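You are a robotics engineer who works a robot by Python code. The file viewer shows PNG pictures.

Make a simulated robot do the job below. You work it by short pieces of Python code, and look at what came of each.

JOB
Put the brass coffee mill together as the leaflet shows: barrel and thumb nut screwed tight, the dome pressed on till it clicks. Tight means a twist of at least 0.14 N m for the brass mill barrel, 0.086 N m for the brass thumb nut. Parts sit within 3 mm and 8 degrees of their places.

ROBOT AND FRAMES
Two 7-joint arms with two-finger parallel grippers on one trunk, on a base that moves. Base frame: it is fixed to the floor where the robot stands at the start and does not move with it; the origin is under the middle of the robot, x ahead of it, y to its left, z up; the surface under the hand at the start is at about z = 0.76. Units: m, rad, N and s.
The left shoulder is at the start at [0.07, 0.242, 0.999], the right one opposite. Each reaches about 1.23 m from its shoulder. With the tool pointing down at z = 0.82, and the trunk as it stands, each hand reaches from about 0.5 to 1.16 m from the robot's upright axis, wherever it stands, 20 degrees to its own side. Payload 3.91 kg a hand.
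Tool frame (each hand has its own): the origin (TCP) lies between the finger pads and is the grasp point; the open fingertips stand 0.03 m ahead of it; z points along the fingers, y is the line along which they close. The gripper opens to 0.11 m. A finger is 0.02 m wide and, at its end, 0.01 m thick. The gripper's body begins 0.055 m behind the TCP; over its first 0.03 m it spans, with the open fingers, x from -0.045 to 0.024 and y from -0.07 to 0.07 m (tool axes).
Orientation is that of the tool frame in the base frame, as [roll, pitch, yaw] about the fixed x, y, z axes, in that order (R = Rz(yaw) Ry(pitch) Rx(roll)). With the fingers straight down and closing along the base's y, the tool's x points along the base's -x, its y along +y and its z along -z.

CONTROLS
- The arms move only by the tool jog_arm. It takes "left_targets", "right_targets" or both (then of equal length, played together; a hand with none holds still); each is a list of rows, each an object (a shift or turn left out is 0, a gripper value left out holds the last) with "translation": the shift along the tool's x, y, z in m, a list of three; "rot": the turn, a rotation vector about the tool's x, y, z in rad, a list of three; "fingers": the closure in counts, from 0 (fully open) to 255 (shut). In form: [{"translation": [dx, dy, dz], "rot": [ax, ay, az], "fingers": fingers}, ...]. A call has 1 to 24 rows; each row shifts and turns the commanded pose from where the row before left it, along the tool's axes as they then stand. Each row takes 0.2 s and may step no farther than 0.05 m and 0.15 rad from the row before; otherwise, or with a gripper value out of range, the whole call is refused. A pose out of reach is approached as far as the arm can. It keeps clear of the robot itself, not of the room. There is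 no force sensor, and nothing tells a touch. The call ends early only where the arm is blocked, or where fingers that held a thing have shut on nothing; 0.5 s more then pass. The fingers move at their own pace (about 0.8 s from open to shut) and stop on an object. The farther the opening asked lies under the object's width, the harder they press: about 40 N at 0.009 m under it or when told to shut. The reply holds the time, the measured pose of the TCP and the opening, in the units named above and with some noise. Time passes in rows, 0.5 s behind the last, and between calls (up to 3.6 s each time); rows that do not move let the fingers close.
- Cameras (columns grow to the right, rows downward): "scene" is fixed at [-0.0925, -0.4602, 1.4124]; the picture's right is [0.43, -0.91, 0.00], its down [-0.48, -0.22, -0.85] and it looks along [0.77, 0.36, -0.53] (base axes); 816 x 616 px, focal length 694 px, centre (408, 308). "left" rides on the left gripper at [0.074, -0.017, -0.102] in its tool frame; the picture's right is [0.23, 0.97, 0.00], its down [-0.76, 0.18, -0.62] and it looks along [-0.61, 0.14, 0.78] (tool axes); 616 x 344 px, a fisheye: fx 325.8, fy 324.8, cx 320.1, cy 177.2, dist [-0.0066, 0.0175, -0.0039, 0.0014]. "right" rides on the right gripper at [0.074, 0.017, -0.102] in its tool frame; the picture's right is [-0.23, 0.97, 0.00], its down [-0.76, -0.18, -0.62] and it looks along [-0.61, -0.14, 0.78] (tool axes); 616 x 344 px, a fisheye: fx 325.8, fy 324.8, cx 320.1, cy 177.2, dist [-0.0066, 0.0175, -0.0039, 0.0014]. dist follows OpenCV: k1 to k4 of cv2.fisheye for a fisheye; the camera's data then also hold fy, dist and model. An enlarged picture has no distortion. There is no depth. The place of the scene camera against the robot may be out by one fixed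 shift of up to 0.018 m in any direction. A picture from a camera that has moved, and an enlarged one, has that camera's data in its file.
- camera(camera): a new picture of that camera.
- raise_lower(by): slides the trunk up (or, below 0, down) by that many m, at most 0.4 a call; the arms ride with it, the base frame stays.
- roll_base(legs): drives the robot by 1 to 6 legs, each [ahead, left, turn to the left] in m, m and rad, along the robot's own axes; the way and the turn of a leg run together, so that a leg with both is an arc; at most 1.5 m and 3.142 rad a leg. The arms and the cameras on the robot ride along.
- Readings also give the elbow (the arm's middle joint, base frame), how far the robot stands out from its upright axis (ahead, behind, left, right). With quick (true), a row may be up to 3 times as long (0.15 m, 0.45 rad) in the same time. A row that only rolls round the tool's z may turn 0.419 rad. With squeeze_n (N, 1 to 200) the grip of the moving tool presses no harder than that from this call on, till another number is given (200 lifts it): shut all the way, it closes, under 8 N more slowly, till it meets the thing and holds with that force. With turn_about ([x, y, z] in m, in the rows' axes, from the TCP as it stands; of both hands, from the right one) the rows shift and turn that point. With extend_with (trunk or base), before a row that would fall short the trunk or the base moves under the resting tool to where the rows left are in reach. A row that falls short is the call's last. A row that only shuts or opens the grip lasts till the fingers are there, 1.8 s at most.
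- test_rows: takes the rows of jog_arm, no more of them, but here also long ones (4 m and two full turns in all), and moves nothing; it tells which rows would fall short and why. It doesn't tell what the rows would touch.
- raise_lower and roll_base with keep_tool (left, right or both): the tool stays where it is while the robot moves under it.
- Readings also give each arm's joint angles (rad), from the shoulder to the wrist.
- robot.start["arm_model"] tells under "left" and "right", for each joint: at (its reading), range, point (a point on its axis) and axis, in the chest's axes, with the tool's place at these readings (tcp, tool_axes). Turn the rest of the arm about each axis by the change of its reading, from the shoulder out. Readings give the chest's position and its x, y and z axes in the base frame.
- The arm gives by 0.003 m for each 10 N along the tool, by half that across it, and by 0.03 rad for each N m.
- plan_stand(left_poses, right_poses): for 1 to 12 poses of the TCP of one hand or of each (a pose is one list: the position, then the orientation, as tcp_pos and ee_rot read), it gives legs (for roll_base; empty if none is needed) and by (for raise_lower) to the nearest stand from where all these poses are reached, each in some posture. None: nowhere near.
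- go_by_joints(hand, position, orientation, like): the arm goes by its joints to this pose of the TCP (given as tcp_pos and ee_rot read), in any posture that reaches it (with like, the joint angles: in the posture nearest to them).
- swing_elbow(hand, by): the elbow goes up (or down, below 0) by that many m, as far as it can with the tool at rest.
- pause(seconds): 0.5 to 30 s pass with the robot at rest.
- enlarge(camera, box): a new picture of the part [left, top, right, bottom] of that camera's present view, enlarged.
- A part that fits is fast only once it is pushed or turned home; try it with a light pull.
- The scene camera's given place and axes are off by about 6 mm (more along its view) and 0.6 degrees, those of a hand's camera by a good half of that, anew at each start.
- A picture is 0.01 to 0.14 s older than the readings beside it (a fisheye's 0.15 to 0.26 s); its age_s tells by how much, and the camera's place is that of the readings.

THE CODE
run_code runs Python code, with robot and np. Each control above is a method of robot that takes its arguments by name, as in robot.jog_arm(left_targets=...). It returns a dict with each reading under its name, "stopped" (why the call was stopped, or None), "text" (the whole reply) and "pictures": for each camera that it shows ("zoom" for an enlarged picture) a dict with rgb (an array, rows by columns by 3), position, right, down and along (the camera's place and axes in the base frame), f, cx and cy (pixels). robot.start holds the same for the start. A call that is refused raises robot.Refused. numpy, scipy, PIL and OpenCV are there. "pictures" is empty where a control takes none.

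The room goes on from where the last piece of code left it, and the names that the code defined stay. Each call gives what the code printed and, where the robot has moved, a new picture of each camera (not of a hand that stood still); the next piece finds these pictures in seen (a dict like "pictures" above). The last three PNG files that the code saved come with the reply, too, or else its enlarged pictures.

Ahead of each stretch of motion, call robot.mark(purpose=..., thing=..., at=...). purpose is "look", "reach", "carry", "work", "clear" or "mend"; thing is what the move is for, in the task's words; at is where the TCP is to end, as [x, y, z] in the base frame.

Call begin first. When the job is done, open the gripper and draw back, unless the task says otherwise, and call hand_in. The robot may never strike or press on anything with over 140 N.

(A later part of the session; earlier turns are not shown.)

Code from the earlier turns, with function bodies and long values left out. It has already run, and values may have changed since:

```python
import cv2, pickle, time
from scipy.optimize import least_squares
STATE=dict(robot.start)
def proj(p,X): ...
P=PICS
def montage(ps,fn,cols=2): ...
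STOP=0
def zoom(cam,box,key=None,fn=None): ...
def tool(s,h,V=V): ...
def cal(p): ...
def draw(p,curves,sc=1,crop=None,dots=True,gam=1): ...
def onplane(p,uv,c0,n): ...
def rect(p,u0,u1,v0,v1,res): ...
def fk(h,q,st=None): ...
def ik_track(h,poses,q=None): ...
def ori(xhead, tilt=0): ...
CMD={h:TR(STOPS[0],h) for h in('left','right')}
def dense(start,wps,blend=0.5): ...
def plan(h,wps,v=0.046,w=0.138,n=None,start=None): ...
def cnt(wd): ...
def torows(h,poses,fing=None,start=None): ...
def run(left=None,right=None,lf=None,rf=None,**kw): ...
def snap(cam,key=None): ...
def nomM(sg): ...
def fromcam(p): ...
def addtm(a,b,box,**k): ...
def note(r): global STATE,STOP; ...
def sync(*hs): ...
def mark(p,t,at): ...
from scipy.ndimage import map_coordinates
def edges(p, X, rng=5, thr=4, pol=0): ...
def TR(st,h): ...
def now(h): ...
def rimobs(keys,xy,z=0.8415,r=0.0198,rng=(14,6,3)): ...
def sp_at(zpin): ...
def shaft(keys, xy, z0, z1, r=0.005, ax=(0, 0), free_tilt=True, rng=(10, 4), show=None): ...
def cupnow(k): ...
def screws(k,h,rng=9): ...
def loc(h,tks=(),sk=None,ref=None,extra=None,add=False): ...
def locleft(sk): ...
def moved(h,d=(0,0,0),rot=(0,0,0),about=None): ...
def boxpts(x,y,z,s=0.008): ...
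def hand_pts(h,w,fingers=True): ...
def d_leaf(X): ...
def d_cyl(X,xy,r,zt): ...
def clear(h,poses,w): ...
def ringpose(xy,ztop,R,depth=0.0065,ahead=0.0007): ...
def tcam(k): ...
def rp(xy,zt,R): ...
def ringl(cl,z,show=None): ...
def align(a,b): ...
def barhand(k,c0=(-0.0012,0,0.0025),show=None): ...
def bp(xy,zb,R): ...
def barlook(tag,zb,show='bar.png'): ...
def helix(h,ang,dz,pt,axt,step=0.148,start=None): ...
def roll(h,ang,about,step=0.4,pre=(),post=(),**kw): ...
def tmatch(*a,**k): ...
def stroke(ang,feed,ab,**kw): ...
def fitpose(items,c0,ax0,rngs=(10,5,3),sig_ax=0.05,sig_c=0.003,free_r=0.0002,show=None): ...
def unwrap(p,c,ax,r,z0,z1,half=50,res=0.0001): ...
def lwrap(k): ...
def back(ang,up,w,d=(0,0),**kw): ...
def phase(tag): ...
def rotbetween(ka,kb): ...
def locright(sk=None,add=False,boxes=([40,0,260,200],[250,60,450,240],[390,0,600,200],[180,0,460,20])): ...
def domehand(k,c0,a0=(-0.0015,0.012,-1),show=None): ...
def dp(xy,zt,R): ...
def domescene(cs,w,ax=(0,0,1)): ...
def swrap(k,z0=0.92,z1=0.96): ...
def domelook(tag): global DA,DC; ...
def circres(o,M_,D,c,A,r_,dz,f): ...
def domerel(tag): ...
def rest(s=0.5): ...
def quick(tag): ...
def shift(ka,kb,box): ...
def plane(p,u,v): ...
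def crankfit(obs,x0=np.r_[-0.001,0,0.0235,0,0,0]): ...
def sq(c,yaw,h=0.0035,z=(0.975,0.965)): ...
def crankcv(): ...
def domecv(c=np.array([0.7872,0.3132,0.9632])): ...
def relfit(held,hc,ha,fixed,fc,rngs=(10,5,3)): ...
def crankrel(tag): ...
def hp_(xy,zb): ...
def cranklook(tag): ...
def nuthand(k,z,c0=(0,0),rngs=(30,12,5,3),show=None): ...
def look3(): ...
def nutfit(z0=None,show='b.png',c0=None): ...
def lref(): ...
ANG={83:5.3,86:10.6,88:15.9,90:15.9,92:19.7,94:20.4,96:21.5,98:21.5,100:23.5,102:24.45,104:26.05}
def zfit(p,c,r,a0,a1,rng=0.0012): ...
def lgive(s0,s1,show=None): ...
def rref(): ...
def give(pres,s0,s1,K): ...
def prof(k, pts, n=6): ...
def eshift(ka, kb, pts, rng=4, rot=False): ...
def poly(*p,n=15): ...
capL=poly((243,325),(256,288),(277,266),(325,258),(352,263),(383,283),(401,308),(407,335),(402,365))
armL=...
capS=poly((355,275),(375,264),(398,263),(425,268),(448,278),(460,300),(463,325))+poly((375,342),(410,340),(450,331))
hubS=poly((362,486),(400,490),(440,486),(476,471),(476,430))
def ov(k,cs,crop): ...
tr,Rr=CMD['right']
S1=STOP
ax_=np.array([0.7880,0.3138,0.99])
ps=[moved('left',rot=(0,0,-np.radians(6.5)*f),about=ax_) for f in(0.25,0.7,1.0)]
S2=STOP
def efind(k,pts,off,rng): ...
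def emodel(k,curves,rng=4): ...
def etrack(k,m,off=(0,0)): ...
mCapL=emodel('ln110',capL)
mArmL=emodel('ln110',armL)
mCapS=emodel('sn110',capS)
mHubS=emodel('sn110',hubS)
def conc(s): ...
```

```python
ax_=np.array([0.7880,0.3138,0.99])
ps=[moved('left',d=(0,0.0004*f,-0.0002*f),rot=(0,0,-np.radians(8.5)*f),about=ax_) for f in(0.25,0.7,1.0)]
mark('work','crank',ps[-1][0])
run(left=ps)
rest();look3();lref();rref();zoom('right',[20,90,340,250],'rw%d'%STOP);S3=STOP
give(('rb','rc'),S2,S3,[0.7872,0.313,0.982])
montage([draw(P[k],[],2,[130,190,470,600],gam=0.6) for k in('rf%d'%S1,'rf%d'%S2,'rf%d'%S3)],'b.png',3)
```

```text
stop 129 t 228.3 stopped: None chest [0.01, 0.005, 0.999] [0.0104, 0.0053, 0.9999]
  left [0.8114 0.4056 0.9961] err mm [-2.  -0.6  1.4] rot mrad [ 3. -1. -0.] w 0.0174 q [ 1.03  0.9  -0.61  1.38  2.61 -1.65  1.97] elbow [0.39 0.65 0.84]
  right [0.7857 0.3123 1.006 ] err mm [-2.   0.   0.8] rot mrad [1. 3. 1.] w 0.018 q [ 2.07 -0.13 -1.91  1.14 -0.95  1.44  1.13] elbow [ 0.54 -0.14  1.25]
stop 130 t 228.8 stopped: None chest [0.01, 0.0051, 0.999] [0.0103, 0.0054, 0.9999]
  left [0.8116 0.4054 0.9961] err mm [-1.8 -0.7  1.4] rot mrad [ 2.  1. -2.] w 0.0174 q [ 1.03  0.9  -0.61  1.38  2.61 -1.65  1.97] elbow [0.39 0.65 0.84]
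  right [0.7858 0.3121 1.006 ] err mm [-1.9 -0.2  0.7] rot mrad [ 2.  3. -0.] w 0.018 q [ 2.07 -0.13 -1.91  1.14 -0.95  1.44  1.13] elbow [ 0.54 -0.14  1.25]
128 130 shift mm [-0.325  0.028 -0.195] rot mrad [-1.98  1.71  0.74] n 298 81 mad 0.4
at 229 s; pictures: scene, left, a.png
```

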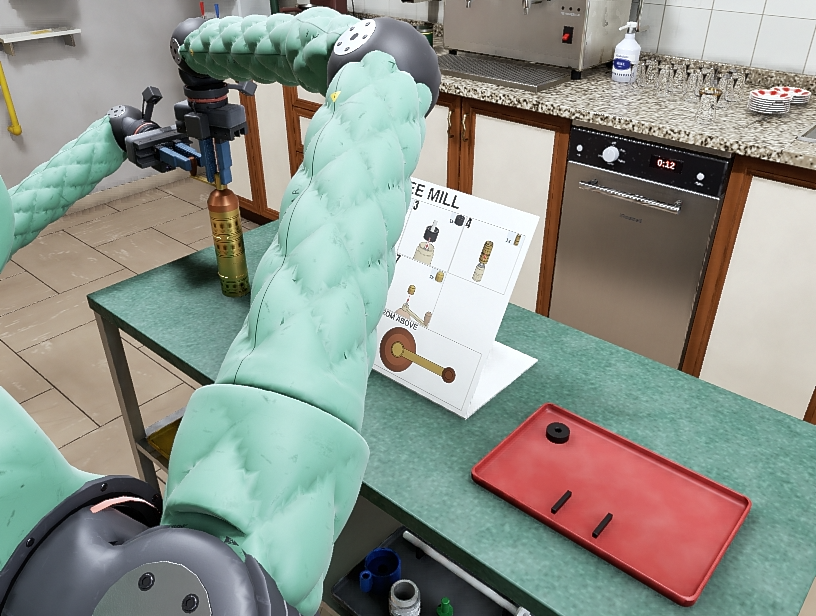

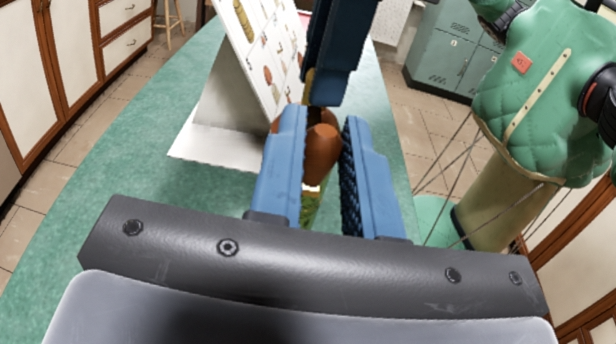

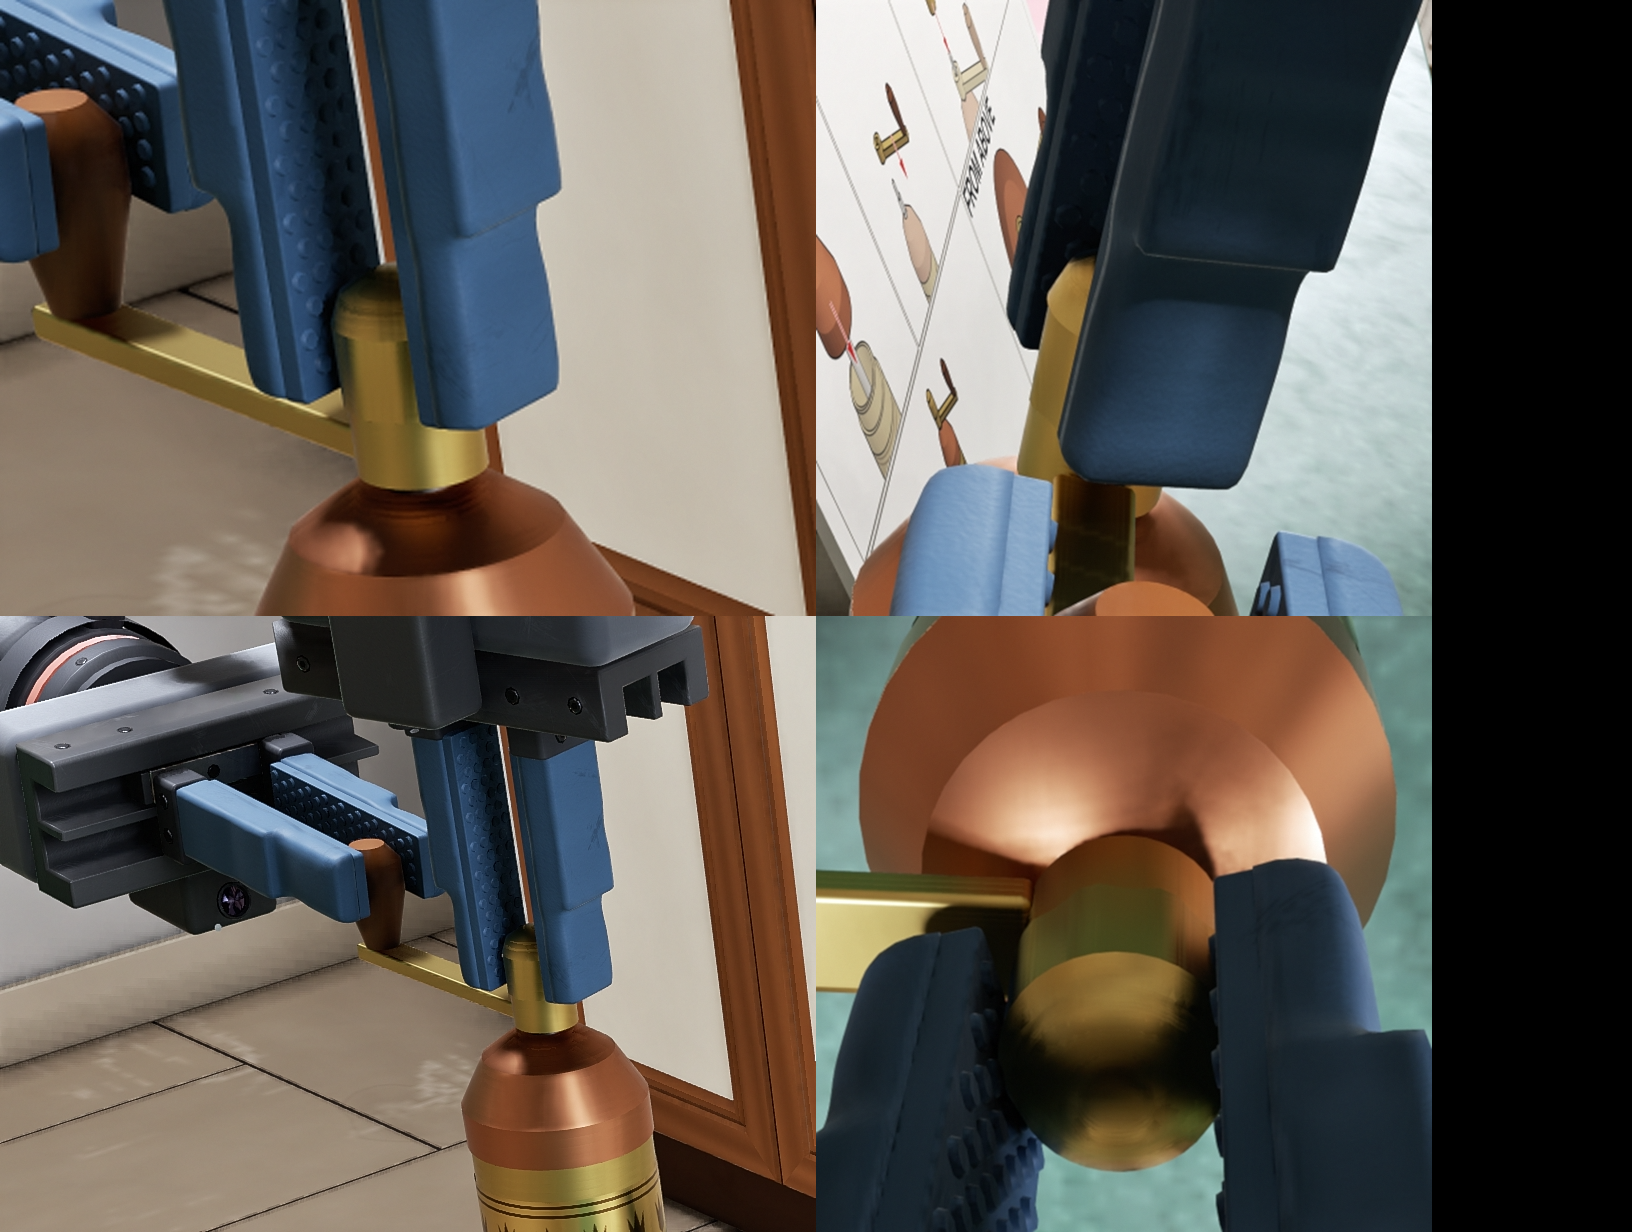

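View /workdir/runs/start0/b.png

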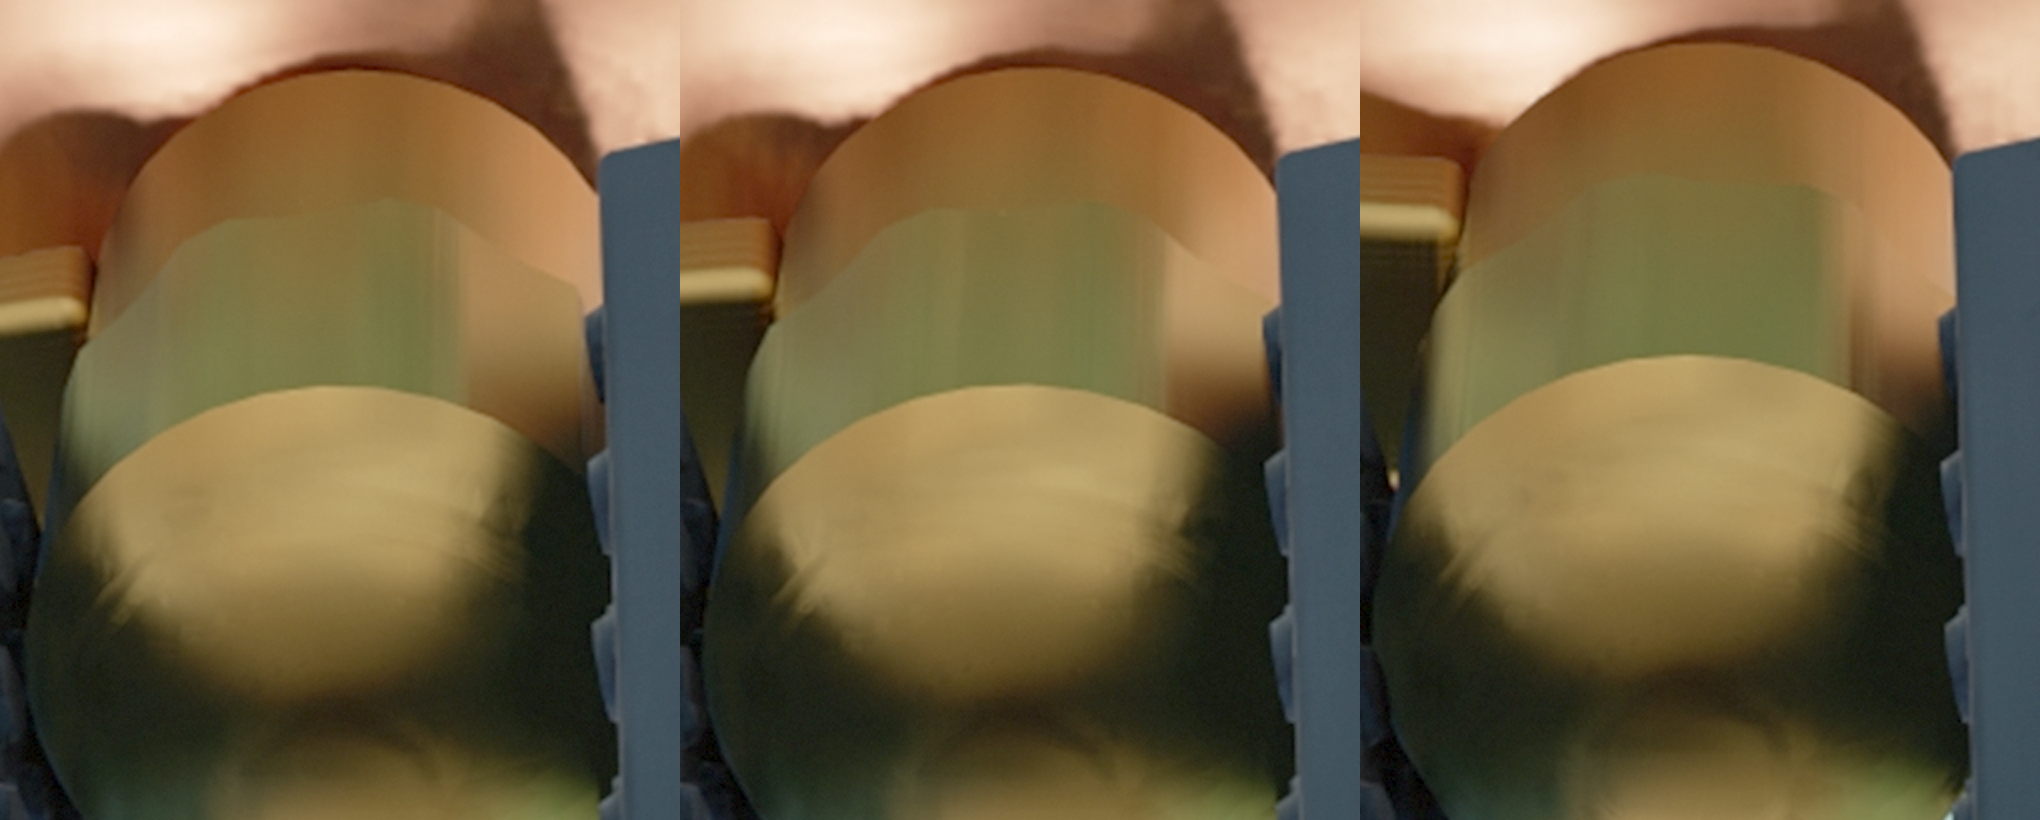

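```python
import io,contextlib
ANG.update({106:26.29,108:26.31,110:26.31,112:26.64,113:26.64,115:26.86,120:26.86,122:26.86,124:27.16,126:27.16})
pS=cal('sn110');pL=cal('ln110');Kk=np.array([0.7878,0.392,0.994])
def J(p,X): return np.array([(proj(p,np.array(X)+1e-3*e)-proj(p,np.array(X)))[0] for e in np.eye(3)]).T
capX=np.array([0.7868,0.3135,0.994]);hubX=np.array([0.7868,0.3135,0.966]);armX=np.array([0.7868,0.322,0.969])
GV={}
for s in (83,86,88,90,92,94,96,98,100,102,104,106,108,110,112,113,120,122,124,126):
    with contextlib.redirect_stdout(io.StringIO()):
        g=GV[s]=lgive(110,s if s>=88 else 90) if s!=110 else np.zeros(6)
    adv=max(0,25.8-ANG[s])/6.283
    out=[]
    for mS,mL,XS,XL,a in((mCapS,mCapL,capX,capX,adv),(mHubS,mArmL,hubX,armX,0)):
        hs,_=etrack('sn%d'%s,mHubS);hl,_=etrack('ln%d'%s,mArmL)
        u,nu=etrack('sn%d'%s,mS,hs+[-a*0.8,-a*6.8]);v,nv=etrack('ln%d'%s,mL,hl+[a*2,-a*8.5])
        dcam=(g[:3]+np.cross(g[3:],XL-Kk))*1e3
        A=np.vstack([J(pS,XS),J(pL,XL)]);b=np.r_[u,v+J(pL,XL)@dcam];x=np.linalg.lstsq(A,b,rcond=None)[0]
        out.append((x,np.abs(A@x-b).max(),nu,nv))
    print(s,ANG[s],'cap',out[0][0].round(2),'z+pitch',round(out[0][0][2]+(ANG[s]-26.31)/6.283,2),'res',out[0][1].round(1),out[0][2:],'| hub',out[1][0].round(2),'res',out[1][1].round(1),out[1][2:],'| hub-cap',(out[1][0]-out[0][0]).round(2))
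```

```text
83 5.3 cap [ 0.21 -0.2   3.29] z+pitch -0.06 res 0.1 (77, 29) | hub [-0.11 -0.51  0.25] res 0.1 (41, 45) | hub-cap [-0.32 -0.31 -3.03]
86 10.6 cap [ 0.21 -0.33  2.5 ] z+pitch 0.0 res 0.3 (70, 27) | hub [ 0.15 -0.37  0.2 ] res 0.0 (33, 50) | hub-cap [-0.06 -0.03 -2.3 ]
88 15.9 cap [0.41 0.35 1.38] z+pitch -0.28 res 1.4 (17, 13) | hub [-0.21 -0.03  0.11] res 0.1 (46, 39) | hub-cap [-0.62 -0.38 -1.27]
90 15.9 cap [-0.01 -0.11  1.62] z+pitch -0.03 res 0.0 (60, 29) | hub [ 0.01 -0.13  0.12] res 0.3 (40, 48) | hub-cap [ 0.03 -0.02 -1.51]
92 19.7 cap [ 0.57 -0.49  1.33] z+pitch 0.28 res 1.5 (30, 19) | hub [ 0.69 -0.18  0.14] res 0.1 (50, 35) | hub-cap [ 0.12  0.31 -1.19]
94 20.4 cap [ 0.79 -0.33  1.09] z+pitch 0.15 res 0.8 (0, 22) | hub [ 0.66 -0.27  0.14] res 0.0 (50, 35) | hub-cap [-0.13  0.06 -0.95]
96 21.5 cap [0.82 0.35 0.77] z+pitch 0.01 res 0.4 (31, 66) | hub [0.69 0.15 0.15] res 0.2 (48, 40) | hub-cap [-0.13 -0.2  -0.63]
98 21.5 cap [ 0.71 -0.13  0.7 ] z+pitch -0.06 res 0.1 (60, 26) | hub [ 0.59 -0.17  0.26] res 0.3 (34, 25) | hub-cap [-0.12 -0.04 -0.44]
100 23.5 cap [1.15 0.92 0.53] z+pitch 0.08 res 0.1 (28, 58) | hub [1.02 0.62 0.2 ] res 0.0 (43, 32) | hub-cap [-0.13 -0.3  -0.33]
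102 24.45 cap [ 1.19 -0.54  0.47] z+pitch 0.17 res 0.7 (51, 23) | hub [ 1.24 -0.35  0.15] res 0.1 (40, 32) | hub-cap [ 0.05  0.18 -0.32]
104 26.05 cap [ 1.01 -0.24  0.4 ] z+pitch 0.36 res 0.7 (19, 28) | hub [ 0.78 -0.55  0.22] res 0.1 (46, 25) | hub-cap [-0.23 -0.31 -0.18]
106 26.29 cap [ 0.66 -0.43  0.01] z+pitch 0.01 res 0.2 (31, 20) | hub [ 0.56 -0.5   0.  ] res 0.3 (38, 42) | hub-cap [-0.1  -0.07 -0.  ]
108 26.31 cap [-0.28  0.27 -0.03] z+pitch -0.03 res 1.7 (22, 22) | hub [ 0.41  0.49 -0.03] res 0.1 (33, 43) | hub-cap [ 0.69  0.22 -0.01]
110 26.31 cap [0. 0. 0.] z+pitch 0.0 res 0.0 (107, 105) | hub [ 0. -0.  0.] res 0.0 (53, 69) | hub-cap [ 0. -0. -0.]
112 26.64 cap [ 0.31  0.42 -0.11] z+pitch -0.05 res 0.2 (41, 43) | hub [ 0.24  0.43 -0.1 ] res 0.1 (43, 46) | hub-cap [-0.08  0.01  0.01]
113 26.64 cap [ 0.72  0.28 -0.07] z+pitch -0.02 res 0.2 (54, 45) | hub [ 0.65  0.27 -0.06] res 0.2 (40, 46) | hub-cap [-0.07 -0.01  0.01]
120 26.86 cap [ 0.09  0.19 -0.07] z+pitch 0.02 res 0.1 (94, 95) | hub [ 0.09  0.19 -0.07] res 0.1 (49, 53) | hub-cap [ 0.    0.01 -0.  ]
122 26.86 cap [ 0.36  0.31 -0.16] z+pitch -0.07 res 0.2 (73, 24) | hub [ 0.19  0.24 -0.07] res 0.1 (46, 38) | hub-cap [-0.17 -0.07  0.09]
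124 27.16 cap [ 0.26 -0.22  0.2 ] z+pitch 0.34 res 3.4 (10, 14) | hub [ 0.11 -0.12 -0.14] res 0.2 (32, 29) | hub-cap [-0.15  0.1  -0.35]
126 27.16 cap [ 0.47 -0.24  0.03] z+pitch 0.17 res 3.0 (9, 10) | hub [-0.03 -1.02  0.28] res 2.0 (29, 17) | hub-cap [-0.5  -0.78  0.25]
at 229 s; pictures: none, as the robot has not moved
```

```python
def flute(k,z0=0.0195):
    c=tcam(k)
    with contextlib.redirect_stdout(io.StringIO()):
        cc=fitpose([(c,0.0094,0,110,250,0)],np.r_[0,0,z0],[0,0,-1.],rngs=(25,10,5,3),sig_ax=1e-4,free_r=1e-5,sig_c=np.array([0.003,0.003,0.00001]))[0]
    A=np.radians(np.arange(-45,70,0.25));Rr=np.arange(0.0078,0.0105,0.00002)
    a,r=np.meshgrid(A,Rr);X=np.c_[(r*np.cos(a)).ravel(),(r*np.sin(a)).ravel(),0*a.ravel()]+cc+[0,0,0.012]
    uv=proj(c,X).reshape(a.shape+(2,)).astype(np.float32);im=cv2.remap(c['rgb'],uv[...,0],uv[...,1],cv2.INTER_CUBIC)
    f=cv2.GaussianBlur(im.astype(np.float32),(0,0),3);q=np.log(f[...,0]+5)-np.log(f[...,1]+5);g=np.gradient(q,axis=0)
    return im,Rr[g.argmax(0)]*1e3,cc
FL={s:flute('rf%d'%s) for s in(124,126,128,130)}
def rotn(a,b):
    ra,rb=FL[a][1],FL[b][1];best=[]
    for d in range(-60,80):
        i=np.arange(90,280);ok=(i+d>=0)&(i+d<len(rb));e=ra[i[ok]]-rb[i[ok]+d];e=e-np.median(e);best.append((np.minimum(np.abs(e),0.3).mean(),d*0.25))
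    return min(best)
print(rotn(124,126),rotn(126,128),rotn(128,130),rotn(126,130))
montage([cv2.resize((255*(FL[s][0]/255.)**0.6).astype(np.uint8),None,fx=2.5,fy=1.5) for s in FL],'a.png',1)
for s in (126,128,130):
    t,R=now('left') if s==130 else tool(s,'left');k=t+R@[0,0,0.0165];print(s,np.degrees(np.arctan2(k[1]-0.3125,k[0]-0.7865)),FL[s][2])
```

```text
(np.float64(0.047368421052630456), -0.5) (np.float64(0.02863157894736725), 5.0) (np.float64(0.02978947368420958), 7.75) (np.float64(0.020736842105262644), 13.0)
126 89.5928494086205 [ 0.     -0.0001  0.0195]
128 82.85268682834293 [ 0.0001 -0.0002  0.0195]
130 74.91568781617389 [ 0.001  -0.0001  0.0195]
at 229 s; pictures: a.png
```

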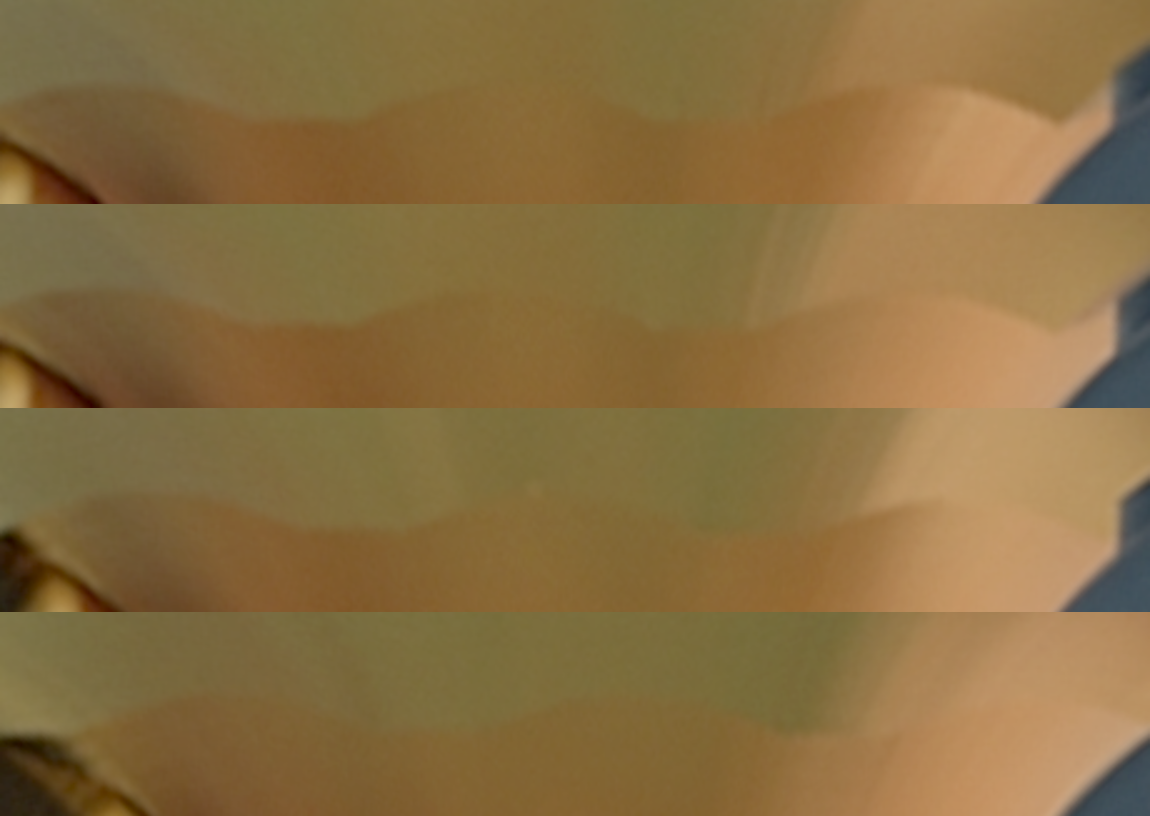

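```python
def hubrel(k,z0=0.0195):
    c=tcam(k)
    with contextlib.redirect_stdout(io.StringIO()):
        cc=fitpose([(c,0.0094,0,110,250,0)],np.r_[0,0,z0],[0,0,-1.],rngs=(25,10,5,3),sig_ax=1e-5,free_r=1e-6,sig_c=np.array([0.003,0.003,0.000001]))[0]
        hh=fitpose([(c,0.009,0,115,225,0)],cc+[0,0,0.022],[0,0,-1.],rngs=(10,5,3),sig_ax=1e-5,free_r=1e-6,sig_c=np.array([0.003,0.003,0.000001]))[0]
    print(k,'nut',(cc[:2]*1e3).round(2),'hub-nut mm',((hh-cc)[:2]*1e3).round(2))
for s in (104,106,108,110,112,115,122,124,126,128,130): hubrel('rf%d'%s)
mark('work','crank',CMD['right'][0])
roll('right',-0.15,[0,0,0],step=0.05,pre=[{'fingers':255},{'rot':[0,0,0]}],squeeze_n=28)
rest();look3();lref();rref();S4=STOP
lgive(130,STOP);hubrel('rf%d'%STOP)
FL[STOP]=flute('rf%d'%STOP);print('nut in hand turned',rotn(130,STOP))
montage([draw(P[k],[],2,[130,190,470,600],gam=0.6) for k in('rf130','rf%d'%STOP)],'b.png',2)
```

```text
rf104 nut [ 0.35 -0.22] hub-nut mm [-0.06  0.12]
rf106 nut [ 0.36 -0.19] hub-nut mm [-0.09  0.1 ]
rf108 nut [-1.35 -0.2 ] hub-nut mm [-0.07  0.02]
rf110 nut [-0.4   0.92] hub-nut mm [-0.18 -0.13]
rf112 nut [-0.09 -0.01] hub-nut mm [-0.22  0.02]
rf115 nut [-0.01 -0.03] hub-nut mm [-0.28  0.02]
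rf122 nut [ 0.86 -0.89] hub-nut mm [-0.09  0.03]
rf124 nut [ 0.1  -0.04] hub-nut mm [-0.06  0.02]
rf126 nut [ 0.02 -0.11] hub-nut mm [-0.02  0.05]
rf128 nut [ 0.08 -0.16] hub-nut mm [0.03 0.09]
rf130 nut [ 1.05 -0.14] hub-nut mm [-0.05  0.05]
stop 131 t 230.1 stopped: None chest [0.01, 0.0051, 0.999] [0.0103, 0.0054, 0.9999]
  left [0.8116 0.406  0.996 ] err mm [-1.8 -0.2  1.3] rot mrad [2. 1. 0.] w 0.0174 q [ 1.03  0.9  -0.61  1.38  2.61 -1.65  1.97] elbow [0.39 0.65 0.84]
  right [0.7859 0.3116 1.006 ] err mm [-1.8 -0.7  0.7] rot mrad [-4. -1. -4.] w 0.0173 q [ 2.06 -0.13 -1.89  1.14 -0.98  1.45  1.  ] elbow [ 0.54 -0.14  1.24]
["right joints allow a turn about the tool's z of: [2.269, -4.014]"]
stop 132 t 230.6 stopped: None chest [0.0099, 0.005, 0.999] [0.0102, 0.0053, 0.9999]
  left [0.8114 0.406  0.996 ] err mm [-1.9 -0.1  1.3] rot mrad [ 2.  1. -0.] w 0.0174 q [ 1.03  0.9  -0.61  1.38  2.61 -1.65  1.97] elbow [0.39 0.65 0.84]
  right [0.7857 0.3116 1.006 ] err mm [-2.1 -0.7  0.7] rot mrad [-3. -2. -2.] w 0.0174 q [ 2.06 -0.13 -1.89  1.14 -0.98  1.45  0.99] elbow [ 0.54 -0.14  1.24]
130 132 knob shift mm [-0.084  0.309 -0.083] rot mrad [0.41 0.02 0.88] n 222 270 mad 0.23
rf132 nut [ 1.5  -0.12] hub-nut mm [-0.24  0.02]
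nut in hand turned (np.float64(0.029789473684209537), 8.0)
at 231 s; pictures: scene, right, a.png, b.png
```

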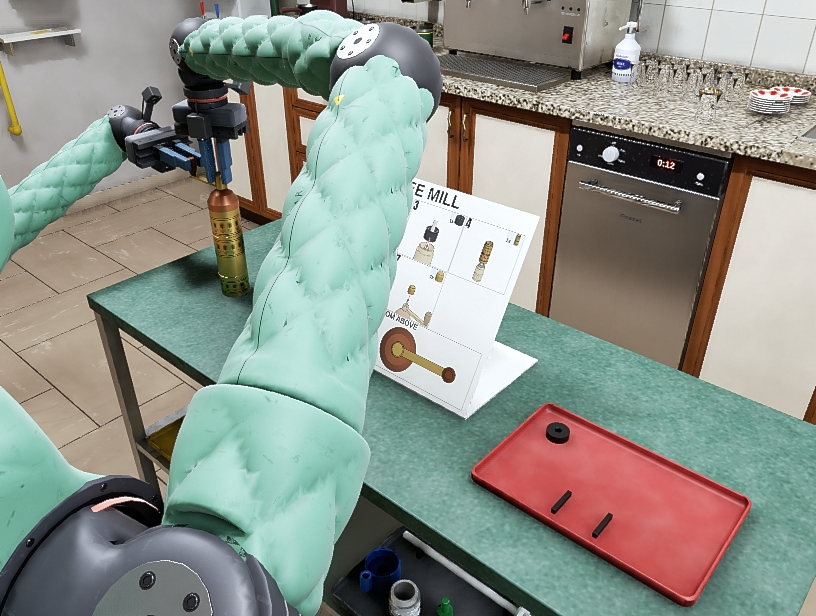

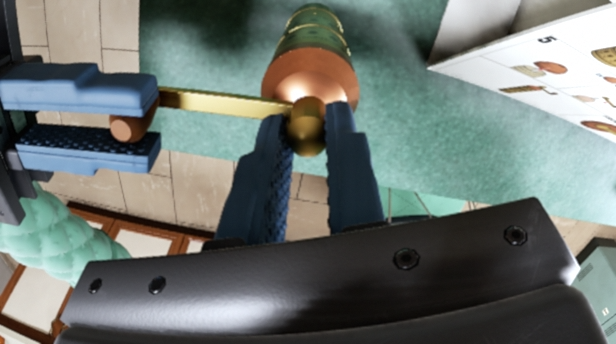

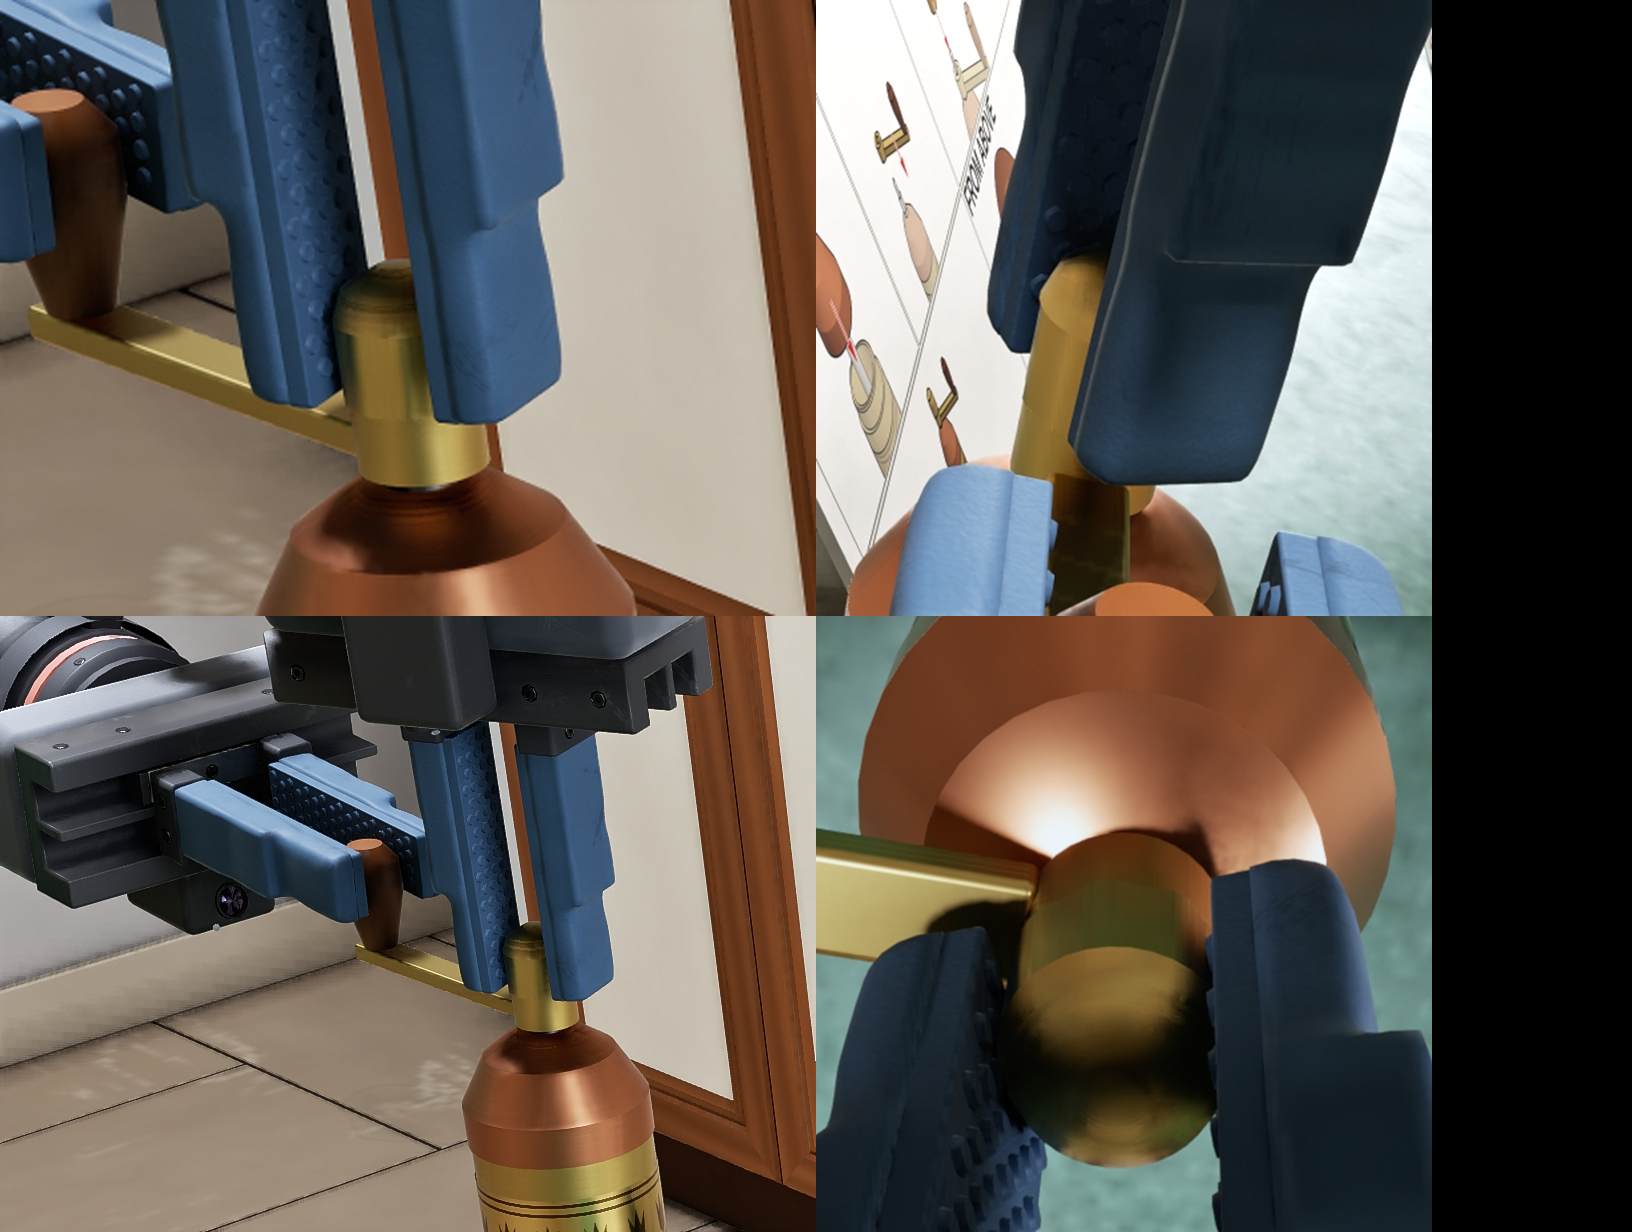

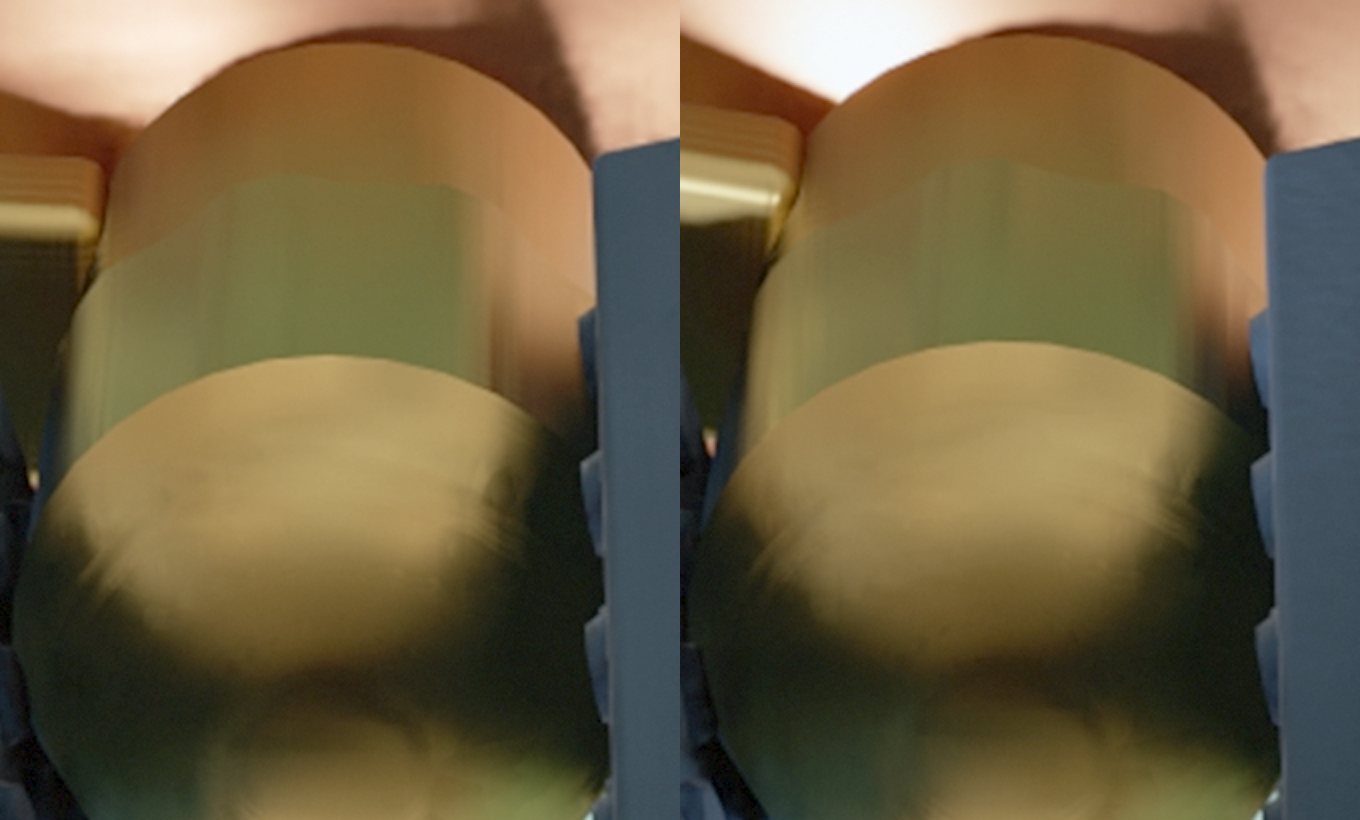

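```python
def lref2():
    lref();s=str(STOP);zoom('left',[20,90,230,200],'lt'+s);zoom('left',[385,0,480,130],'lr'+s)
lref2()
TG=np.array([np.sin(np.radians(75)),-np.cos(np.radians(75)),0]);RD=np.array([-TG[1],TG[0],0])
def lg(a,b):
    with contextlib.redirect_stdout(io.StringIO()):
        g=give(('lb','ll','lt'),a,b,[0.807,0.389,0.994])
    return 'tang %.2f rad %.2f z %.2f yaw %.2f'%(g[:3]@TG*1e3,g[:3]@RD*1e3,g[2]*1e3,g[5]*1e3)
LOG=[132]
def step(ang=0.26,**kw):
    with contextlib.redirect_stdout(io.StringIO()):
        r=roll('right',ang,[0,0,0],step=0.055,**kw)
        lref2();g1=lg(132,STOP)
        rest();look3();lref2();rref()
    FL[STOP]=flute('rf%d'%STOP)
    ra,rb=FL[LOG[-1]][1],FL[STOP][1];best=[]
    for d in range(-80,40):
        i=np.arange(90,280);e=ra[i]-rb[i+d];e=e-np.median(e);best.append((round(np.minimum(np.abs(e),0.3).mean(),3),d*0.25))
    print(STOP,r['stopped'],'w',STATE['right_width'],'q7',STATE['right_joint angles'][6],'slip',min(best),'|',g1,'|',lg(132,STOP));LOG.append(STOP)
mark('work','brass thumb nut',CMD['right'][0])
step(0.36,squeeze_n=40);step();step()
montage([cv2.resize((255*(FL[s][0]/255.)**0.6).astype(np.uint8),None,fx=2.5,fy=1.2) for s in LOG],'b.png',1)
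```

```text
134 None w 0.0175 q7 1.325 slip (np.float64(0.052), -15.0) | tang 1.21 rad -0.71 z 0.06 yaw 1.78 | tang 1.15 rad -0.93 z 0.14 yaw 2.04
136 None w 0.0176 q7 1.578 slip (np.float64(0.255), 9.75) | tang 0.88 rad -0.71 z 0.12 yaw 1.22 | tang 0.64 rad -0.88 z 0.17 yaw 1.24
138 None w 0.0172 q7 1.812 slip (np.float64(0.224), -20.0) | tang 0.69 rad -0.48 z 0.06 yaw 1.41 | tang 0.92 rad -0.29 z 0.02 yaw 1.57
at 236 s; pictures: scene, right, a.png, b.png
```

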